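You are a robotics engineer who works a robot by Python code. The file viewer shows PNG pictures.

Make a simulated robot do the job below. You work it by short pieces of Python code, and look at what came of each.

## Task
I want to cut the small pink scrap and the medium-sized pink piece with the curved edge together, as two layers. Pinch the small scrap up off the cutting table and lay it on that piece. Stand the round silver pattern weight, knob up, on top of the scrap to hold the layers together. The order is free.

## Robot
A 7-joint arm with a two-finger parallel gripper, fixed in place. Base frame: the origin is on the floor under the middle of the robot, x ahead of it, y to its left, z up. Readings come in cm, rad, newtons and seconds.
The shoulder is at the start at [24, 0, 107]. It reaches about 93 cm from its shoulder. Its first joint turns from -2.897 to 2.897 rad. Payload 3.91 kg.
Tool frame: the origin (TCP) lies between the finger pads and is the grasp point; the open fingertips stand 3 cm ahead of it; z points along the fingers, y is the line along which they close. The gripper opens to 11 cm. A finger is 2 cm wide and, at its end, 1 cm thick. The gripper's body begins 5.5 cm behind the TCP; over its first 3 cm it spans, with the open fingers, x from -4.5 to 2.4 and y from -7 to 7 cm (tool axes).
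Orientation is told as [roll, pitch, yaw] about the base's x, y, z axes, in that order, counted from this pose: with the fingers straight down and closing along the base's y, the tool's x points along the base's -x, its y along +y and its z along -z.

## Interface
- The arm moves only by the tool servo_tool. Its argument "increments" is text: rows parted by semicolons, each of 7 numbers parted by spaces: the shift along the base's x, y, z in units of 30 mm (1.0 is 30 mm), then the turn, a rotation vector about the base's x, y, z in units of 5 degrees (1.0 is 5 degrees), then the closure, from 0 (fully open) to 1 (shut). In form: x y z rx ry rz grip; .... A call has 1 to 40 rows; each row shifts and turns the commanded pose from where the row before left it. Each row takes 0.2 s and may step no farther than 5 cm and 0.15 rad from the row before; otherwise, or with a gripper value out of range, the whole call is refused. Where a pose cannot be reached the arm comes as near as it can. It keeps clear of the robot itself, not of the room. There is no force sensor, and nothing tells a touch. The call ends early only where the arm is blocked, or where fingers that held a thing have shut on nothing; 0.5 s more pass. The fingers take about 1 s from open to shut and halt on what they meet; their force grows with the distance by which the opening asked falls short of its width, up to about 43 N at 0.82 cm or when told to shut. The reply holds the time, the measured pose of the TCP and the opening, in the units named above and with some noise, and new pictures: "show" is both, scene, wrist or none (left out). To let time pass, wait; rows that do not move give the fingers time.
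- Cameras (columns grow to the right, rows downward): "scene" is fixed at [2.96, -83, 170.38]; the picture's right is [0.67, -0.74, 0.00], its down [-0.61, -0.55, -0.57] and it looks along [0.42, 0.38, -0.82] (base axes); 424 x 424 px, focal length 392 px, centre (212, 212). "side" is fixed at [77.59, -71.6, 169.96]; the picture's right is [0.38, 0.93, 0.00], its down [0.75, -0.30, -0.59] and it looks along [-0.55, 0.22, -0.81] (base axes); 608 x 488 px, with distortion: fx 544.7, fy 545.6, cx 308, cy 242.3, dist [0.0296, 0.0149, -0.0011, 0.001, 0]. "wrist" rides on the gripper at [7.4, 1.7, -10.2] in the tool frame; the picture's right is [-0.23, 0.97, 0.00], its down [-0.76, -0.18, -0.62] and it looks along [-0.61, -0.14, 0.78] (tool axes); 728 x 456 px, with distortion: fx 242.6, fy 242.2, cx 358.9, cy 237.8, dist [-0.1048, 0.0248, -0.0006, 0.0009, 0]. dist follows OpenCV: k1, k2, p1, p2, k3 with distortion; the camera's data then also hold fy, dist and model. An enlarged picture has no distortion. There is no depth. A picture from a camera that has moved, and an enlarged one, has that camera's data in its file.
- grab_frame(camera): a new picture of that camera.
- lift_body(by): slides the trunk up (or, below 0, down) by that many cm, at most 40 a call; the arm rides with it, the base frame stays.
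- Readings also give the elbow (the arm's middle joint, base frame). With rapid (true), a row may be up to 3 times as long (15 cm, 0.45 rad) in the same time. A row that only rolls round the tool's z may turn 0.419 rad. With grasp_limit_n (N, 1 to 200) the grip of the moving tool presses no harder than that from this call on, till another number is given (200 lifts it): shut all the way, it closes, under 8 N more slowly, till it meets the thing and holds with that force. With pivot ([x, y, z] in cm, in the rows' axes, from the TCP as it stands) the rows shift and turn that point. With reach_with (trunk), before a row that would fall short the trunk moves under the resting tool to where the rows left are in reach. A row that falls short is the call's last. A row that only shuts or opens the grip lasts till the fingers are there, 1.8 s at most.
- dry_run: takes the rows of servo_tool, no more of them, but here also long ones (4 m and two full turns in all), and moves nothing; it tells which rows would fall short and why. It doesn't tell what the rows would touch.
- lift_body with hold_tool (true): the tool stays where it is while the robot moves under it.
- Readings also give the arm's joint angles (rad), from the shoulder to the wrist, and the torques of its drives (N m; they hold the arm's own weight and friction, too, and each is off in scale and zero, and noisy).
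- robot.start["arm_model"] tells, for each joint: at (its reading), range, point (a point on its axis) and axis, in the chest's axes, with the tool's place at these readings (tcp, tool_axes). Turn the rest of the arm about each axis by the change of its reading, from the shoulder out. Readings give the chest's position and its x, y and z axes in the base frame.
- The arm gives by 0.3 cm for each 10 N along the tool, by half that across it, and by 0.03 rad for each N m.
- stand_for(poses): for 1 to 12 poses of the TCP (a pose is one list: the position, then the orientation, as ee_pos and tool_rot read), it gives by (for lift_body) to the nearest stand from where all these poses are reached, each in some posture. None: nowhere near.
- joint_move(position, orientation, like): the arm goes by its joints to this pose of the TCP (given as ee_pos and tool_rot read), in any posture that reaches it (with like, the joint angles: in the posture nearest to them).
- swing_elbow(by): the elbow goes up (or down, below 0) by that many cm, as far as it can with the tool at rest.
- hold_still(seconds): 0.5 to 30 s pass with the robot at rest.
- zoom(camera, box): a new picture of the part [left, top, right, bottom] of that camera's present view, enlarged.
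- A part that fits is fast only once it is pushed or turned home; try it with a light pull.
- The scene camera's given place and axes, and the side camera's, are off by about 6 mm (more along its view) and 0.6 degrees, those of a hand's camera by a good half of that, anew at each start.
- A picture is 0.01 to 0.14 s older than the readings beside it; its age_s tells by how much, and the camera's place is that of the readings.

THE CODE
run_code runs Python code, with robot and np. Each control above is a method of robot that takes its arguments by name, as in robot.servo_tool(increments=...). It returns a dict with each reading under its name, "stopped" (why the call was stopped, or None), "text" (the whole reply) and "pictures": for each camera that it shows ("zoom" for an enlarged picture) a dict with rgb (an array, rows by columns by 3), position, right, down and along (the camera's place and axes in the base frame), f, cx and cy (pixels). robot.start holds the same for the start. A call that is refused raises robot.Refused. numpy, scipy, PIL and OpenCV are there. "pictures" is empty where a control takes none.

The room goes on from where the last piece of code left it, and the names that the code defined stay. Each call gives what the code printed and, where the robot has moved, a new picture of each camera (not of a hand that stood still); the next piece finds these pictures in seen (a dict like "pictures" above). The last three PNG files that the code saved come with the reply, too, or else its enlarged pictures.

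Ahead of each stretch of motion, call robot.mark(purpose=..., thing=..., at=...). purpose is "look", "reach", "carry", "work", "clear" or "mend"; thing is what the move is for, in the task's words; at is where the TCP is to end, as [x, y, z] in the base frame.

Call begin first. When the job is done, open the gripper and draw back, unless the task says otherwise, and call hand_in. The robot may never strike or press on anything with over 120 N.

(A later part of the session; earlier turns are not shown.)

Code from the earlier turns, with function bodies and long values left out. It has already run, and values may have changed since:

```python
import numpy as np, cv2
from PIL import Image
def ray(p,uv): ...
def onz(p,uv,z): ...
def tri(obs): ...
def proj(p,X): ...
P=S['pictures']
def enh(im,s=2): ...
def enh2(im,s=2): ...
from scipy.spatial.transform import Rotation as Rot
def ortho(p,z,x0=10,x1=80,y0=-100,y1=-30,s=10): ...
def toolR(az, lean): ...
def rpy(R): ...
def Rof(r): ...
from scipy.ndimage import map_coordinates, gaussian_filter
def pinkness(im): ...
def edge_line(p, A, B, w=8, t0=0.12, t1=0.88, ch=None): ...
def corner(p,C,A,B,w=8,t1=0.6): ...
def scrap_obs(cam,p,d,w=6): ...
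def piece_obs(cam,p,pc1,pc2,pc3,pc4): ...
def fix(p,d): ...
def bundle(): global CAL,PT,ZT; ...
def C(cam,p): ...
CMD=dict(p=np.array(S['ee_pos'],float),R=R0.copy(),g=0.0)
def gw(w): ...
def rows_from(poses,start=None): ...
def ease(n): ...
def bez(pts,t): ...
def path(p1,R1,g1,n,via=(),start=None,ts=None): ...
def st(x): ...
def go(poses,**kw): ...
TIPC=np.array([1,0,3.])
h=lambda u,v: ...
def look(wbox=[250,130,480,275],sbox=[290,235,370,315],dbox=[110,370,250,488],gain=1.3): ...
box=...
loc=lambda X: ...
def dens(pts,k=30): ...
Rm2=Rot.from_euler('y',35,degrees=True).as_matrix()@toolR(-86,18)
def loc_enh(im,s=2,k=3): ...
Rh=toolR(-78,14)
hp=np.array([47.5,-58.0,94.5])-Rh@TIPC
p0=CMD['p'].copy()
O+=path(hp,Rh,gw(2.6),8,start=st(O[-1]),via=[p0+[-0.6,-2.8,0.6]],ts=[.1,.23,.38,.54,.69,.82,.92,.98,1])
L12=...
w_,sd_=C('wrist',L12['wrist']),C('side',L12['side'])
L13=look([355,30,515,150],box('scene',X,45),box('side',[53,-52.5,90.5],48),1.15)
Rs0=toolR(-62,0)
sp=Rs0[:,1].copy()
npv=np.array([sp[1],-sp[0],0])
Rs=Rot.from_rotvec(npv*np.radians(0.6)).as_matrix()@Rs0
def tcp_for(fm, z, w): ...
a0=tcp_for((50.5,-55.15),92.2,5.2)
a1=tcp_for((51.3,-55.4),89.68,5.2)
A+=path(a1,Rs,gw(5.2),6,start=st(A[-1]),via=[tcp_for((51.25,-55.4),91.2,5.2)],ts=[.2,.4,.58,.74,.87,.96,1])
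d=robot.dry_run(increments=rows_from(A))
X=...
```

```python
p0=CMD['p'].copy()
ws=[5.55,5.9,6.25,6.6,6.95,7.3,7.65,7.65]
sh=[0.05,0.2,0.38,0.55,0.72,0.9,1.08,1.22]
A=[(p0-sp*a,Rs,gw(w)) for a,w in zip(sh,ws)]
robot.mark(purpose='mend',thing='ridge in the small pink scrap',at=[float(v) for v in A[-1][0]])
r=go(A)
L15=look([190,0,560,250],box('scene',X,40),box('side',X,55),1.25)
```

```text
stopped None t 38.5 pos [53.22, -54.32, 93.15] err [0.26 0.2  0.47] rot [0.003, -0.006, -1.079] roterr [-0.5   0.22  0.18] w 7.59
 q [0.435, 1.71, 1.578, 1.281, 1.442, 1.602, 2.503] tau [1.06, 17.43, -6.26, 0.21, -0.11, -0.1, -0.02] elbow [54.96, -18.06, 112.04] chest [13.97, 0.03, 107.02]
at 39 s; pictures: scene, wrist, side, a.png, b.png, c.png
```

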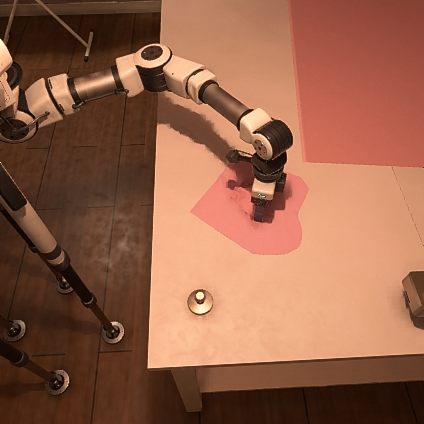

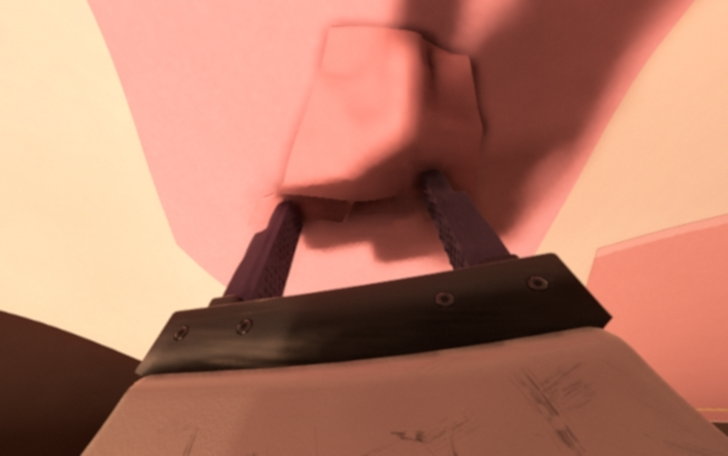

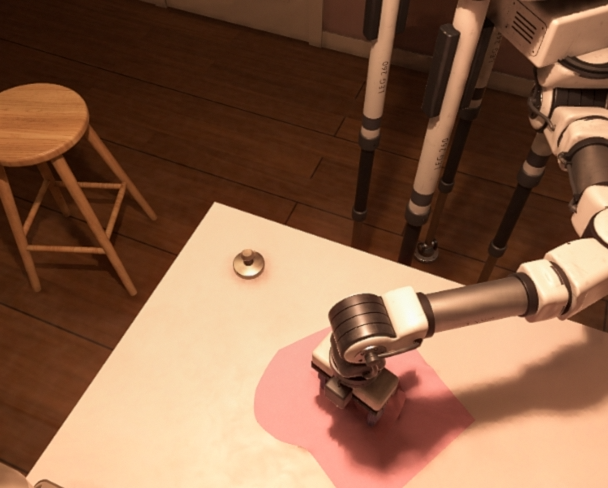

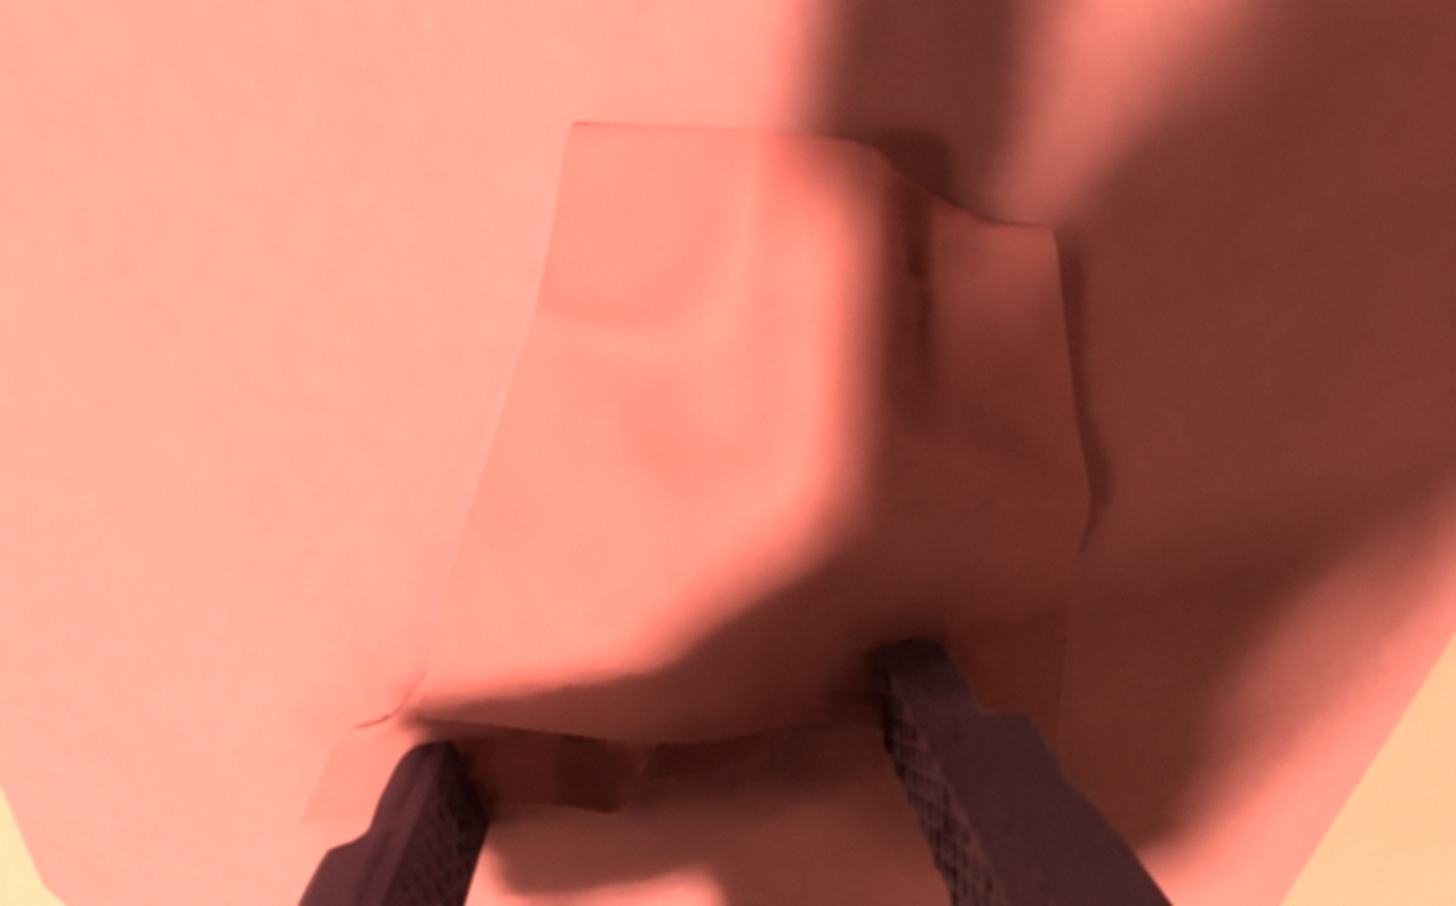

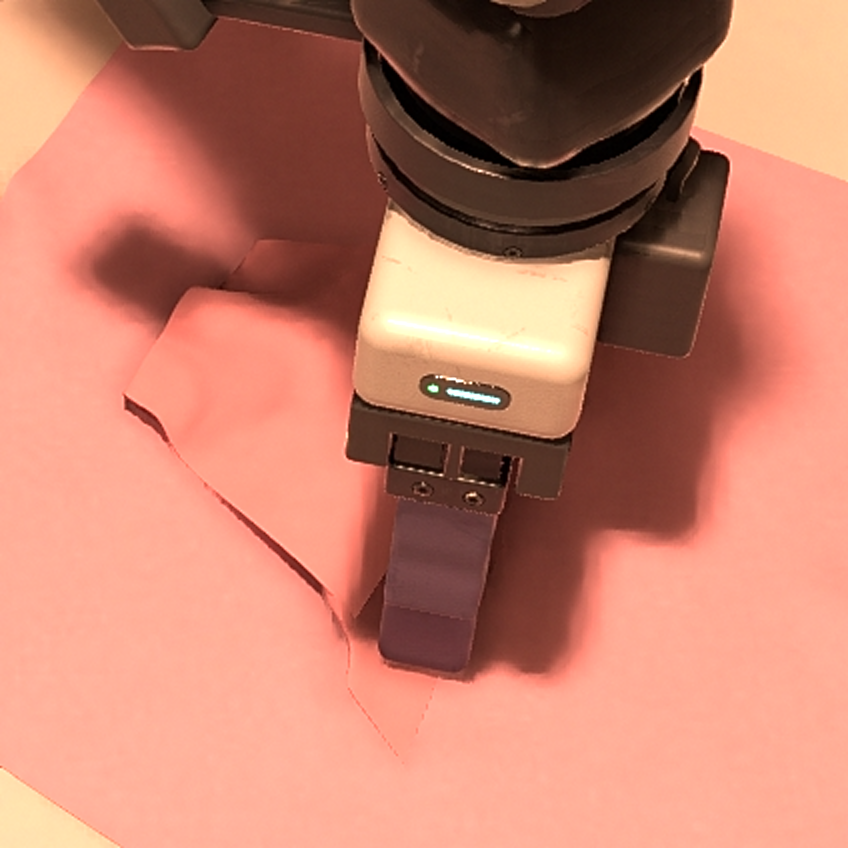

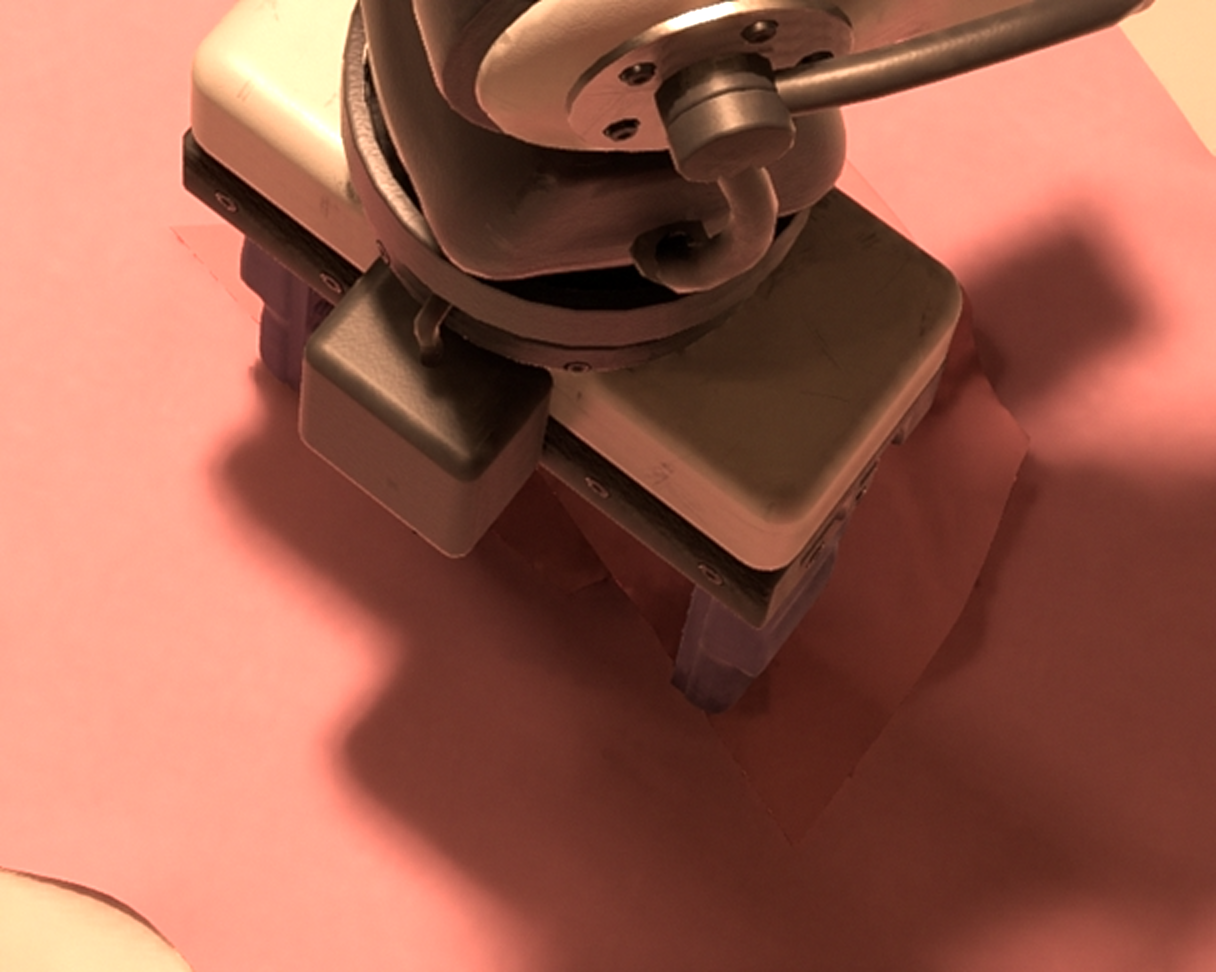

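```python
KN=PT['knob'].copy()
Rw=toolR(-76,0)
wp=np.array([KN[0]-0.05,KN[1]-0.05,94.9])
p0=CMD['p'].copy()
U=[(p0+[0,0,z],Rs,CMD['g']) for z in (0.3,1.0)]
ts=[.04,.09,.15,.22,.3,.38,.46,.54,.62,.7,.77,.83,.88,.92,.95,.975,.992,1]
A=U+path(wp,Rw,gw(5.2),0,start=st(U[-1]),via=[p0+[0,0,10],wp+[0,0,11],wp+[0,0,5]],ts=ts)
for a in A: print(a[0],end=' ')
d=robot.dry_run(increments=rows_from(A));print(d['text'])
if 'every row is in reach' in d['text']:
    robot.mark(purpose='reach',thing='round silver pattern weight',at=[float(v) for v in wp])
    r=go(A)
    X=[53,-53,90.5]
    L16=look([230,120,490,280],box('scene',X,42),box('side',X,58),1.1)
```

```text
[ 52.96 -54.52  92.98] [ 52.96 -54.52  93.68] [ 52.7  -54.57  95.06] [ 51.73 -54.78  96.63] [ 49.83 -55.17  98.26] [ 46.89 -55.79  99.81] [ 42.99 -56.61 101.1 ] [ 38.94 -57.46 101.88] [ 35.07 -58.27 102.17] [ 31.64 -58.99 102.  ] [ 28.83 -59.58 101.41] [ 26.74 -60.02 100.45] [ 25.49 -60.28  99.36] [ 24.83 -60.42  98.28] [ 24.52 -60.48  97.32] [ 24.4  -60.51  96.52] [ 24.35 -60.52  95.91] [ 24.34 -60.52  95.4 ] [ 24.34 -60.52  95.06] [ 24.34 -60.52  94.9 ] every row is in reach
stopped None t 42.8 pos [24.34, -60.45, 94.81] err [-0.    0.07 -0.09] rot [-0.001, -0.001, -1.329] roterr [-0.07  0.04 -0.15] w 5.22
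 q [0.888, 1.749, 1.571, 1.333, 1.4, 1.609, 2.244] tau [-0.09, 21.3, -9.51, -0.99, 0.05, -0.04, -0.01] elbow [43.44, -29.63, 112.88] chest [14.0, -0.01, 107.02]
at 43 s; pictures: scene, wrist, side, a.png, b.png, c.png
```

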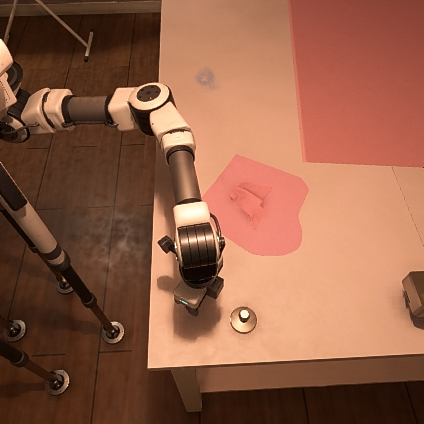

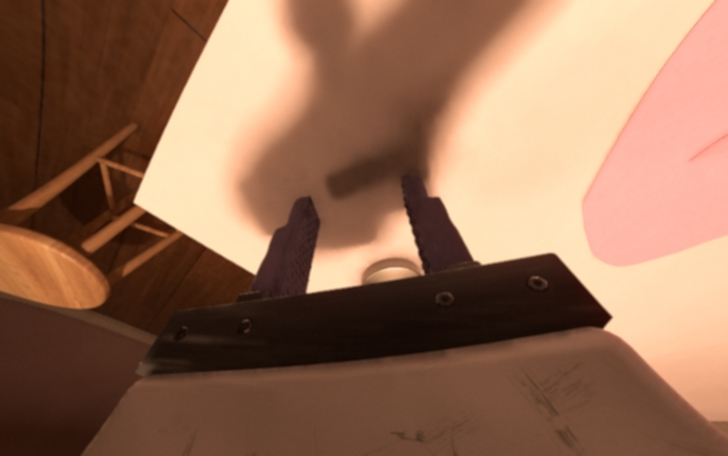

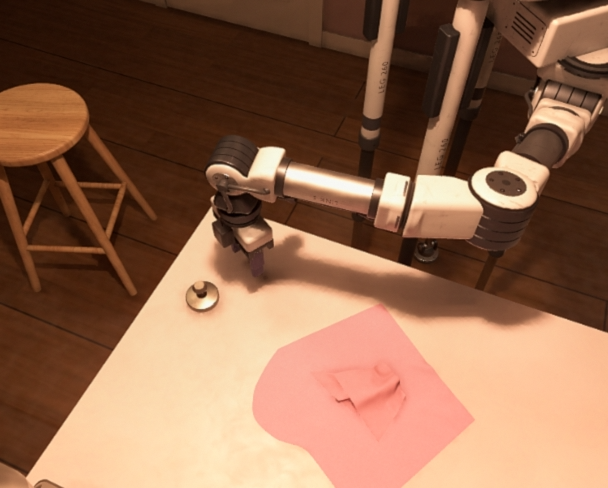

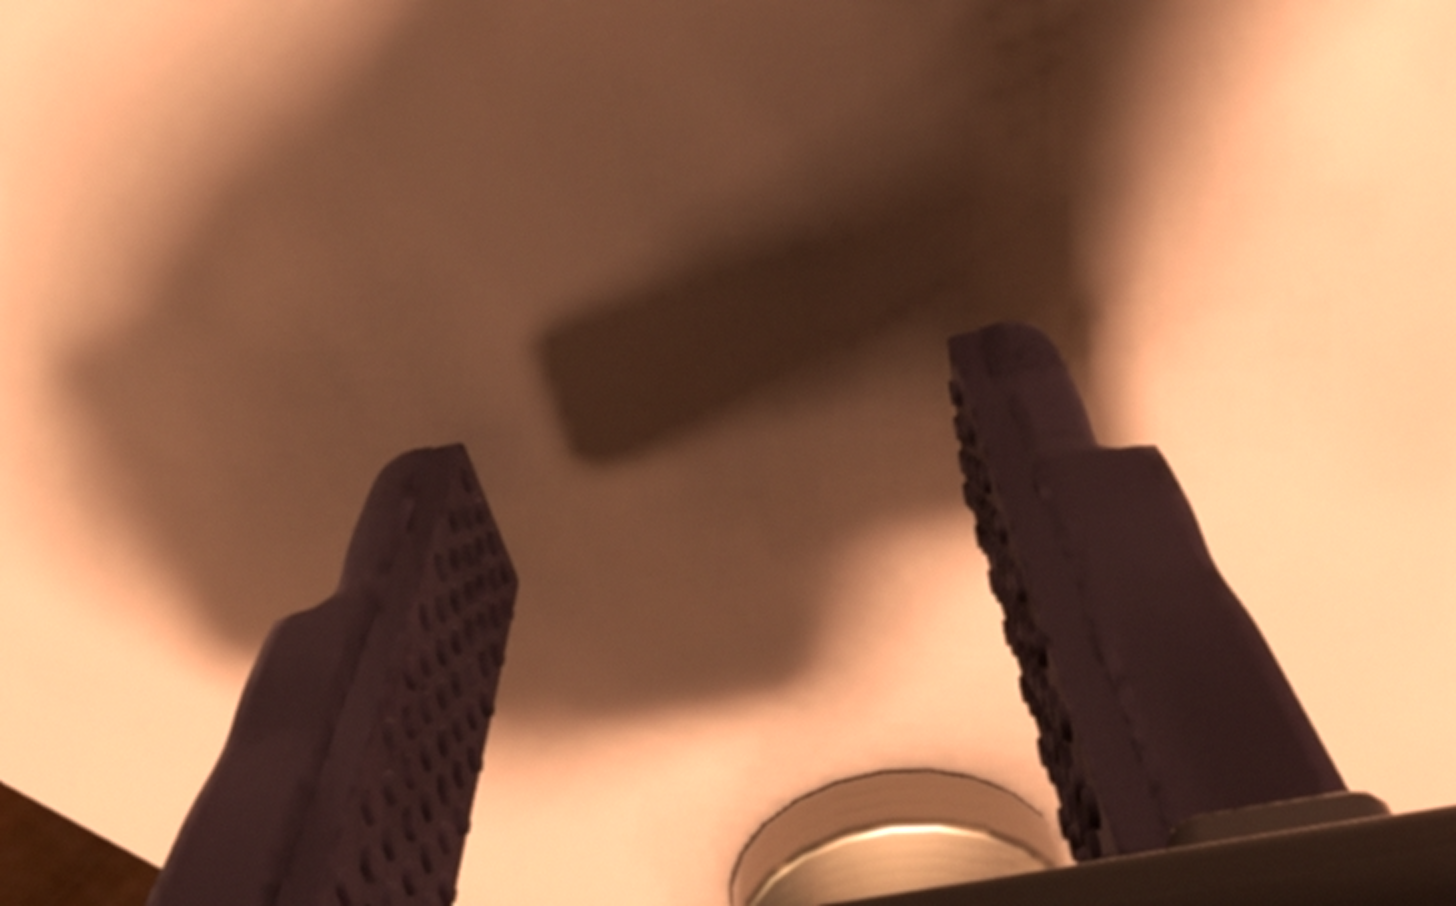

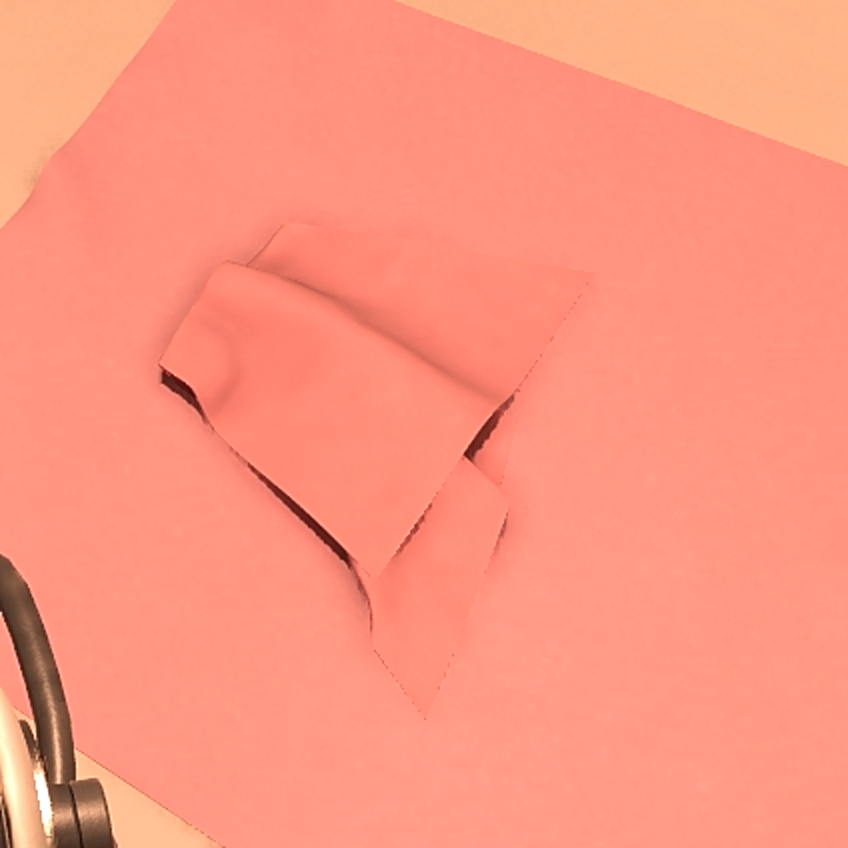

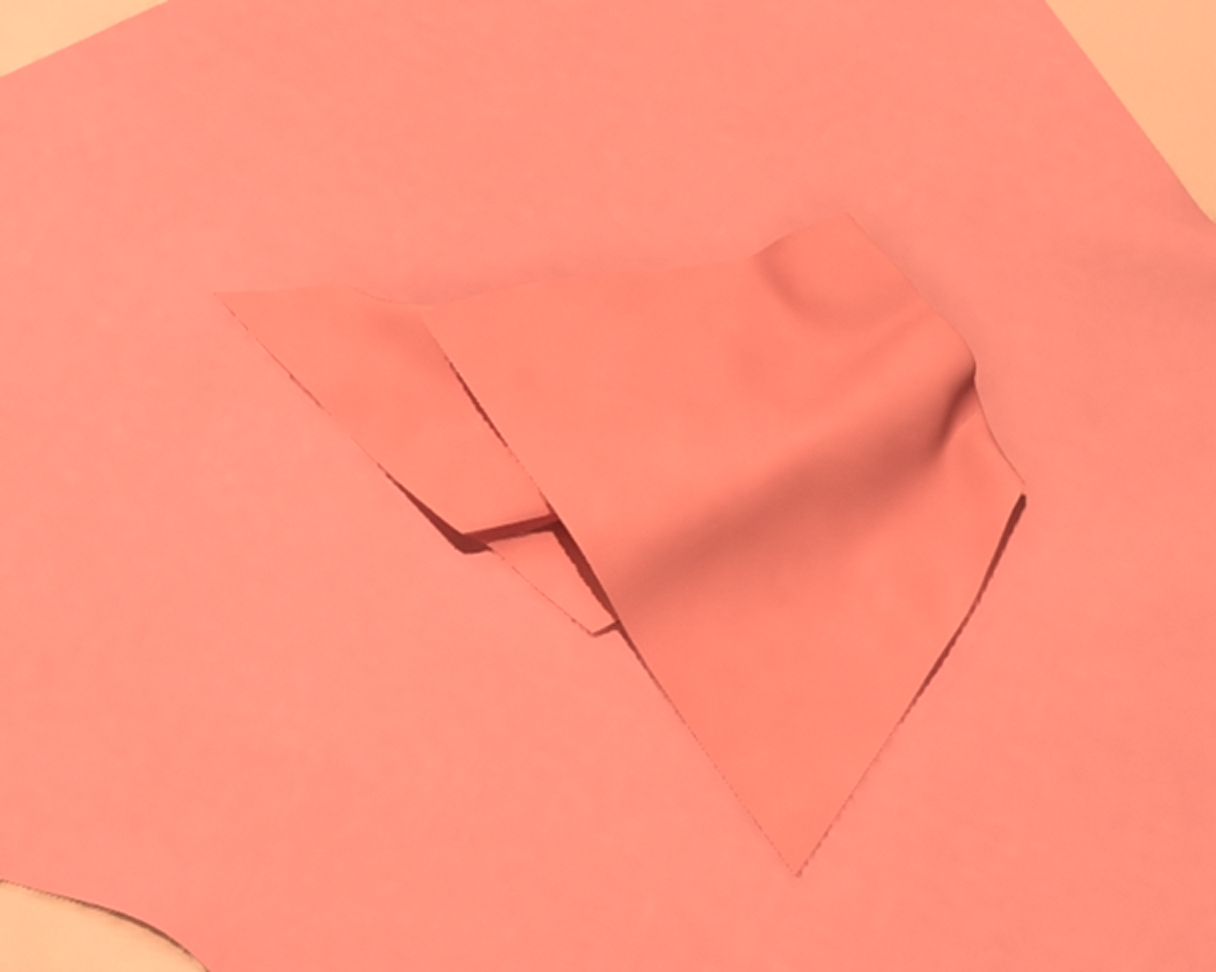

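```python
X0,e=tri([(C('scene',P['scene']),(244,314)),(C('side',P['side']),(200,285))]);print(X0,e)
L17=look([300,200,460,300],box('scene',X0-[0,0,2],36),box('side',X0-[0,0,2],41),1.0)
L17b=robot.zoom(camera='scene',box=[int(v) for v in box('scene',X0-[0,0,2],36)])['pictures']['zoom']
print(np.abs(gaussian_filter(L17b['rgb'].astype(float).mean(2)-L17['scene']['rgb'].astype(float).mean(2),1.5)).max())
print(r['text'])
```

```text
[ 27.54 -69.66  93.88] [0.041674878221571045, 0.04167487822159179]
1.1944003113913557
time_s: 42.8
ee_pos: [24.34, -60.45, 94.81]
tool_rot: [-0.001, -0.001, -1.329]
width: 5.22
joint angles: [0.888, 1.749, 1.571, 1.333, 1.4, 1.609, 2.244]
joint torques: [-0.09, 21.3, -9.51, -0.99, 0.05, -0.04, -0.01]
elbow: [43.44, -29.63, 112.88]
joints allow a turn about the tool's z of: [0.698, -5.411]
trunk travel left (down, up): [-58.5, 9.8]
chest position: [14.0, -0.01, 107.02]
chest axes: [[1.0, 0.0, 0.0], [0.0, 1.0, 0.0], [0.0, 0.0, 1.0]]
at 43 s; pictures: a.png, b.png, c.png
```

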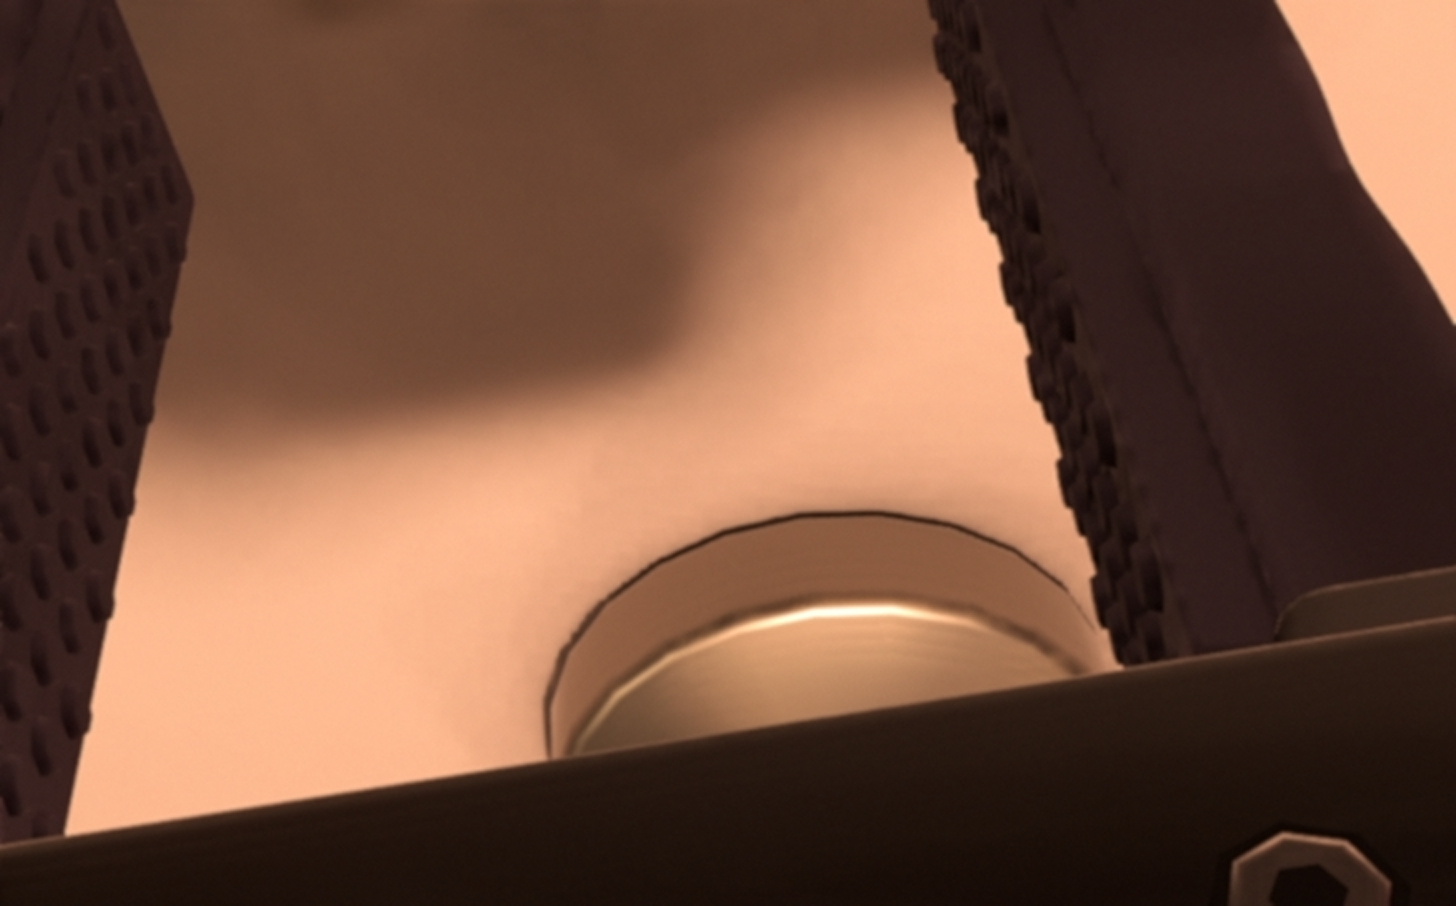

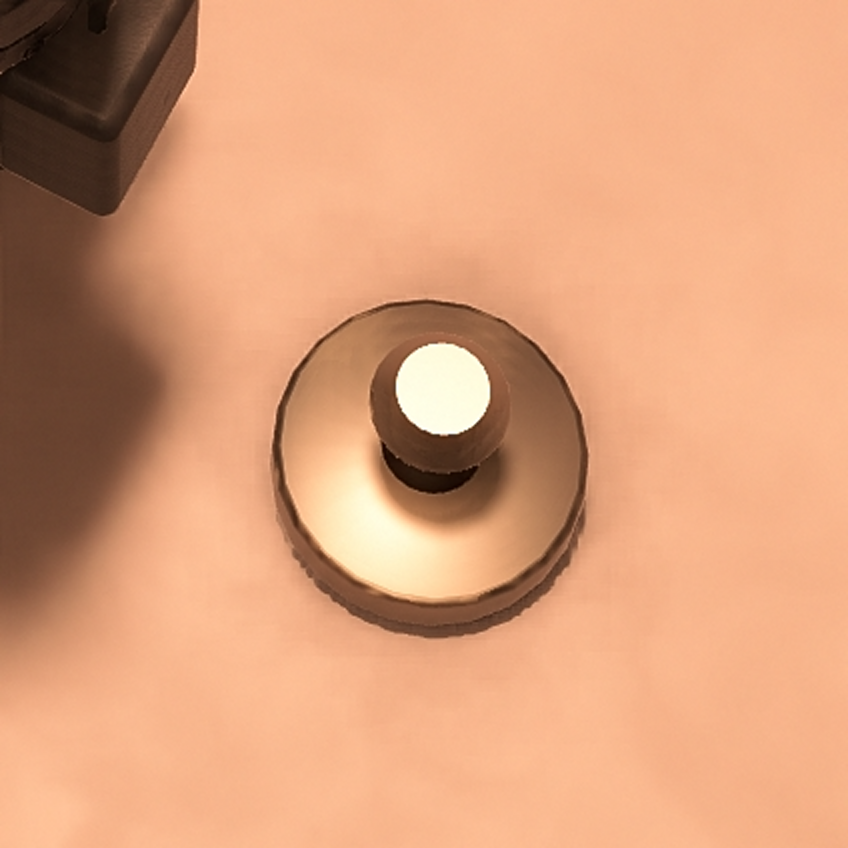

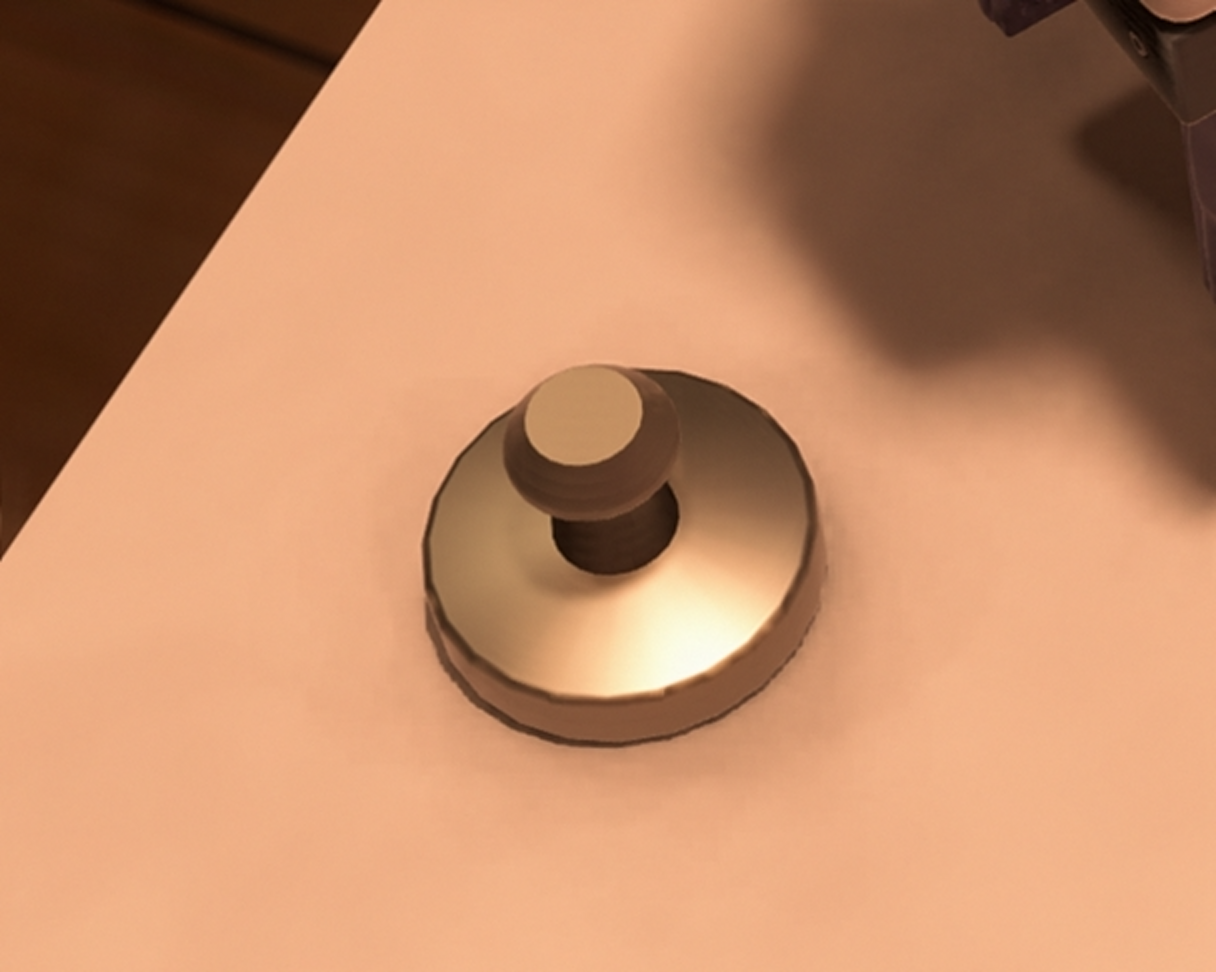

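```python
KN,e=tri([(C('scene',L17['scene']),h(443,389)),(C('side',L17['side']),h(583.5,415))]);print(KN,e)
GP=np.array([0,0,1.75])   # where the knob's widest ring sits in the tool frame
ring=np.array([KN[0]-0.03,KN[1]-0.07,93.35])
for lean in (8,10,12,15):
    Rw=toolR(-76,lean);wp=ring-Rw@GP
    A=path(wp,Rw,gw(5.2),9,via=[(CMD['p']+wp)/2+[0.4,0,1.0]])
    d=robot.dry_run(increments=rows_from(A+path(wp+[2,2.5,5],Rw,1,5,start=st(A[-1]),via=[wp+[0,0,3]])));print(lean,d['text'])
    if 'every row is in reach' in d['text']: break
robot.mark(purpose='reach',thing='round silver pattern weight',at=[float(v) for v in wp])
r=go(A)
L18=look([230,120,490,280],box('scene',KN-[0,0,2],36),box('side',KN-[0,0,2],41),1.1)
```

```text
[ 27.58 -69.8   94.05] [0.02102259824194208, 0.02102259824197214]
8 every row is in reach
stopped None t 44.9 pos [27.62, -69.55, 95.13] err [0.13 0.08 0.05] rot [-0.003, -0.132, -1.33] roterr [ 0.38  0.27 -0.23] w 5.22
 q [1.058, 1.731, 1.609, 0.932, 1.499, 1.529, 2.482] tau [-0.08, 24.21, -7.39, -0.86, 0.2, -0.26, -0.04] elbow [38.56, -32.72, 112.31] chest [14.0, -0.01, 107.02]
at 45 s; pictures: scene, wrist, side, a.png, b.png, c.png
```

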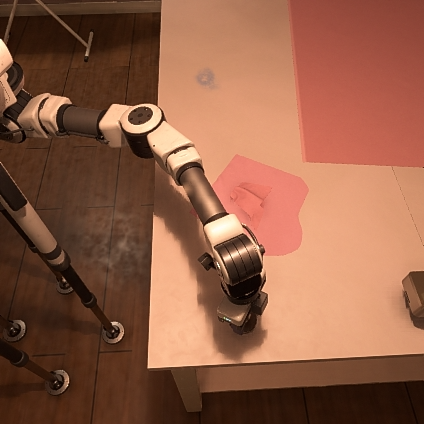

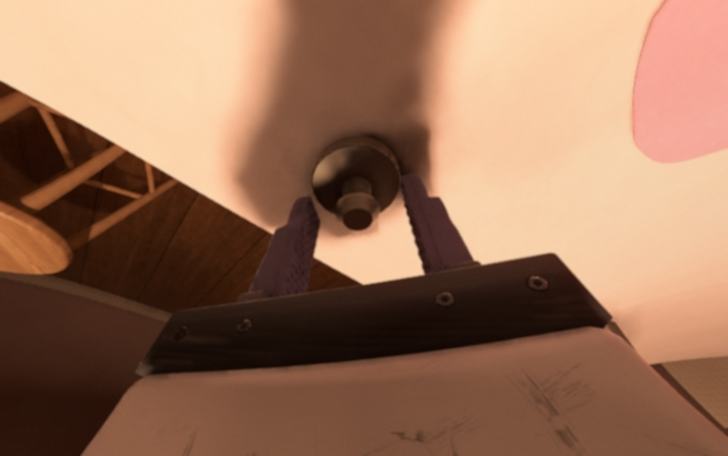

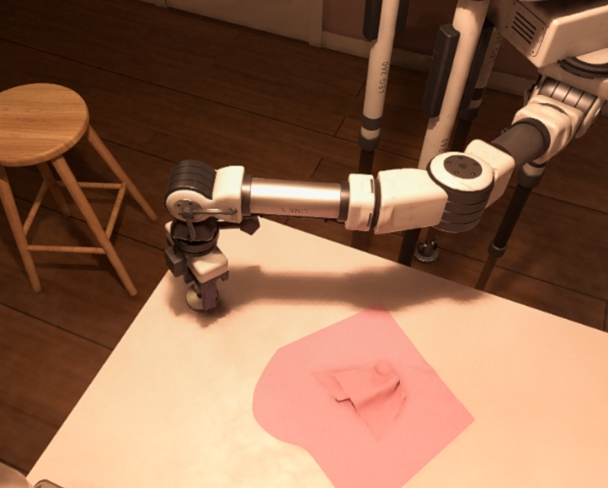

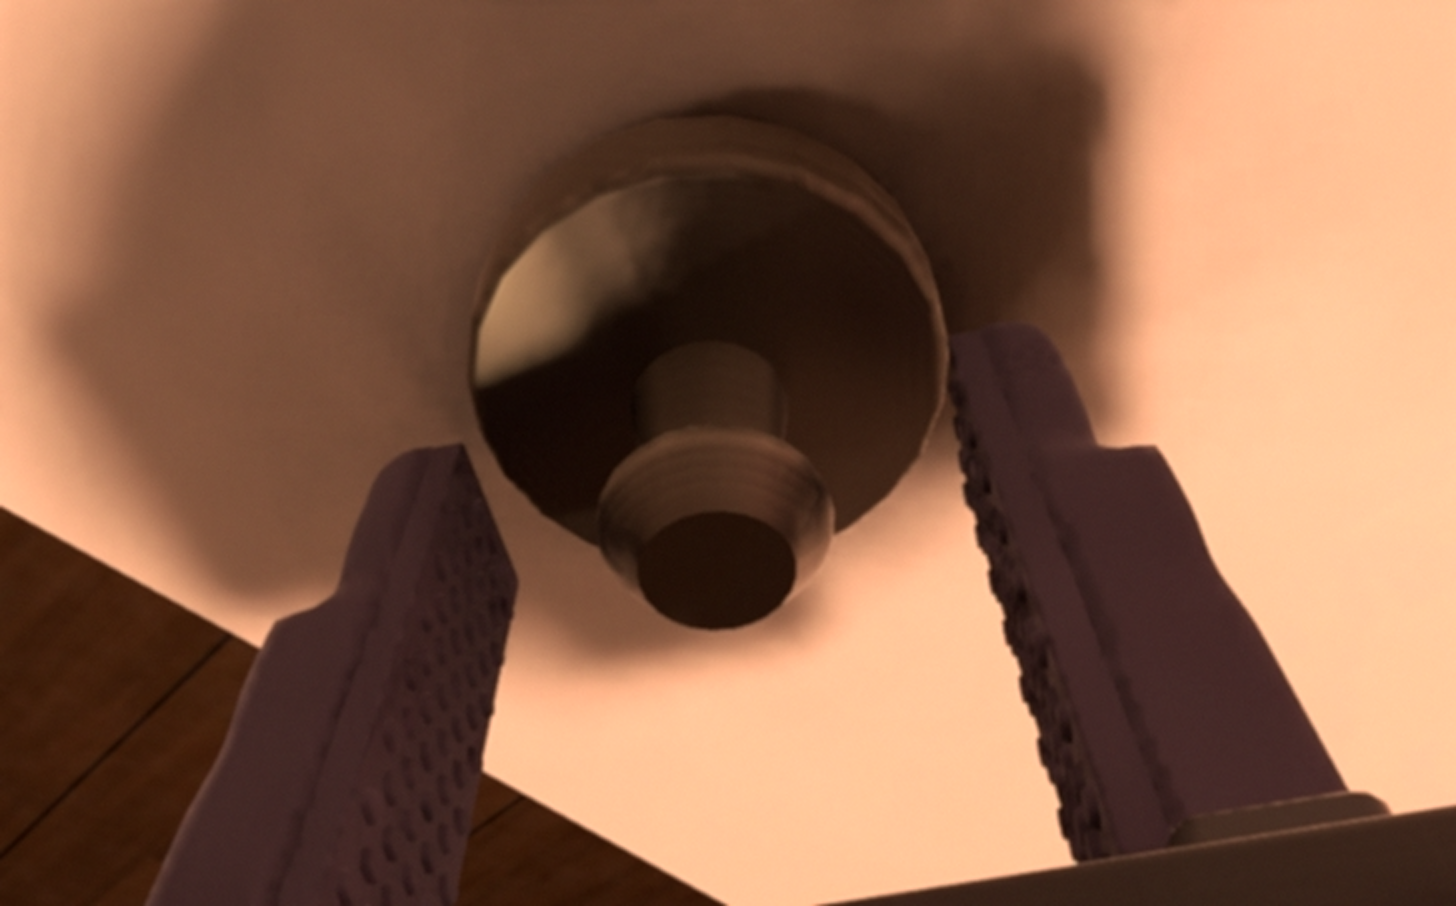

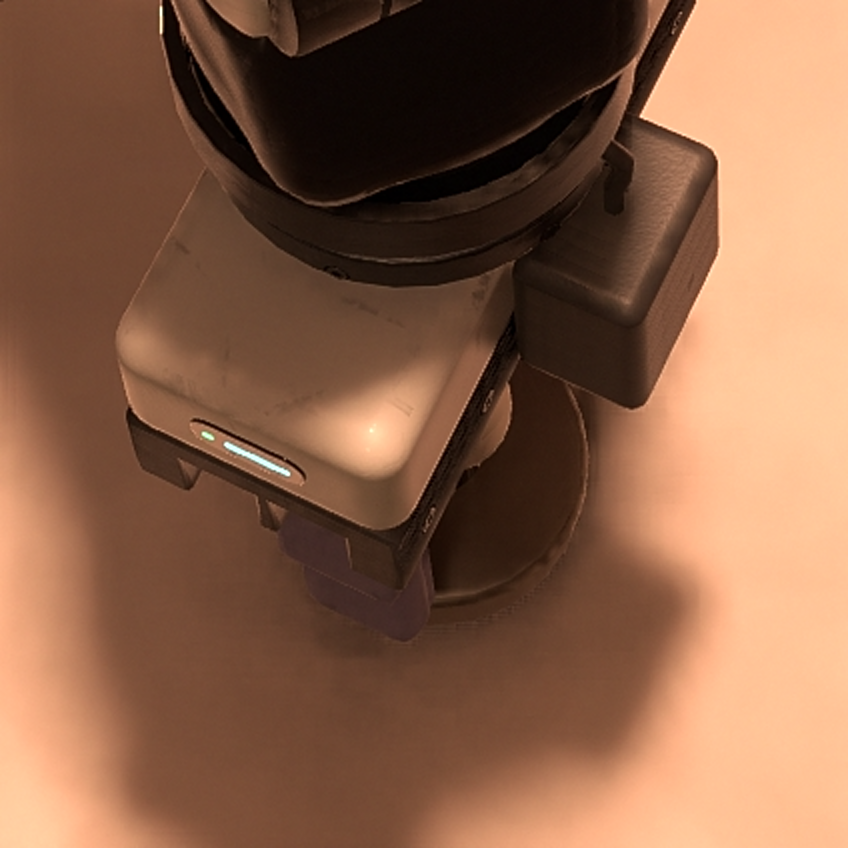

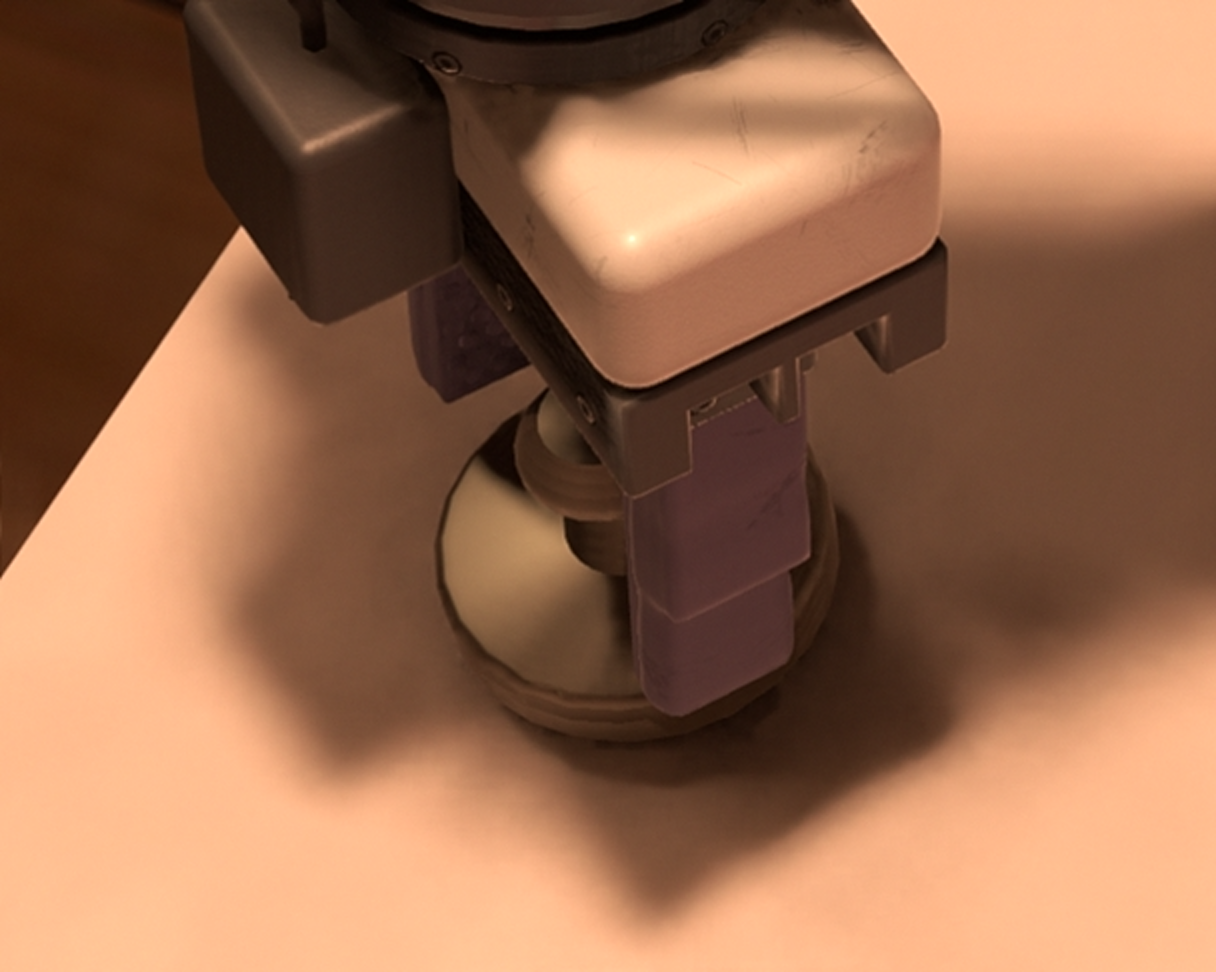

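```python
robot.mark(purpose='reach',thing='round silver pattern weight',at=[float(v) for v in wp])
r=go([(wp,Rw,1.0)],grasp_limit_n=30)
X=[53,-53,90.5]
L19=look([230,120,490,280],box('scene',X,42),box('side',X,58),1.1)
sc,sd_=C('scene',L16['scene']),C('side',L16['side'])
Q={}
for n,u,v in [('tip',(426,720),(213,292)),('c1',(376,579),(421,315)),('c2',(593,273),(797,876)),('f1',(160,362),(849,213)),('f2',(285,224),(1025,490)),('ridge',(228,261),(972,355)),('step',(508,508),(463,532)),('topedge',(465,456),(530,480))]:
    Q[n],e=tri([(sc,h(*u)),(sd_,h(*v))]);print(n,Q[n],e[0])
```

```text
stopped None t 46.5 pos [27.6, -69.53, 95.12] err [0.11 0.1  0.04] rot [0.003, -0.143, -1.33] roterr [-0.15 -0.21 -0.18] w 2.29
 q [1.052, 1.733, 1.613, 0.944, 1.504, 1.524, 2.473] tau [0.24, 24.53, -7.47, -0.99, 0.12, -0.19, -0.03] elbow [38.53, -32.58, 112.62] chest [14.0, -0.01, 107.02]
tip [ 46.6  -58.13  89.96] 0.0007175886061020623
c1 [ 48.65 -54.88  90.48] 0.009842157324949006
c2 [ 60.12 -52.89  89.89] 0.0014173681170426818
f1 [ 49.94 -46.82  90.76] 0.017319107788641038
f2 [ 55.72 -46.17  90.36] 0.004331751566024121
ridge [ 53.35 -46.14  91.08] 0.043495013603118
step [ 52.59 -55.85  90.27] 0.06467068421847588
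topedge [ 52.49 -54.51  91.28] 0.011048138431722644
at 47 s; pictures: scene, wrist, side, a.png, b.png, c.png
```

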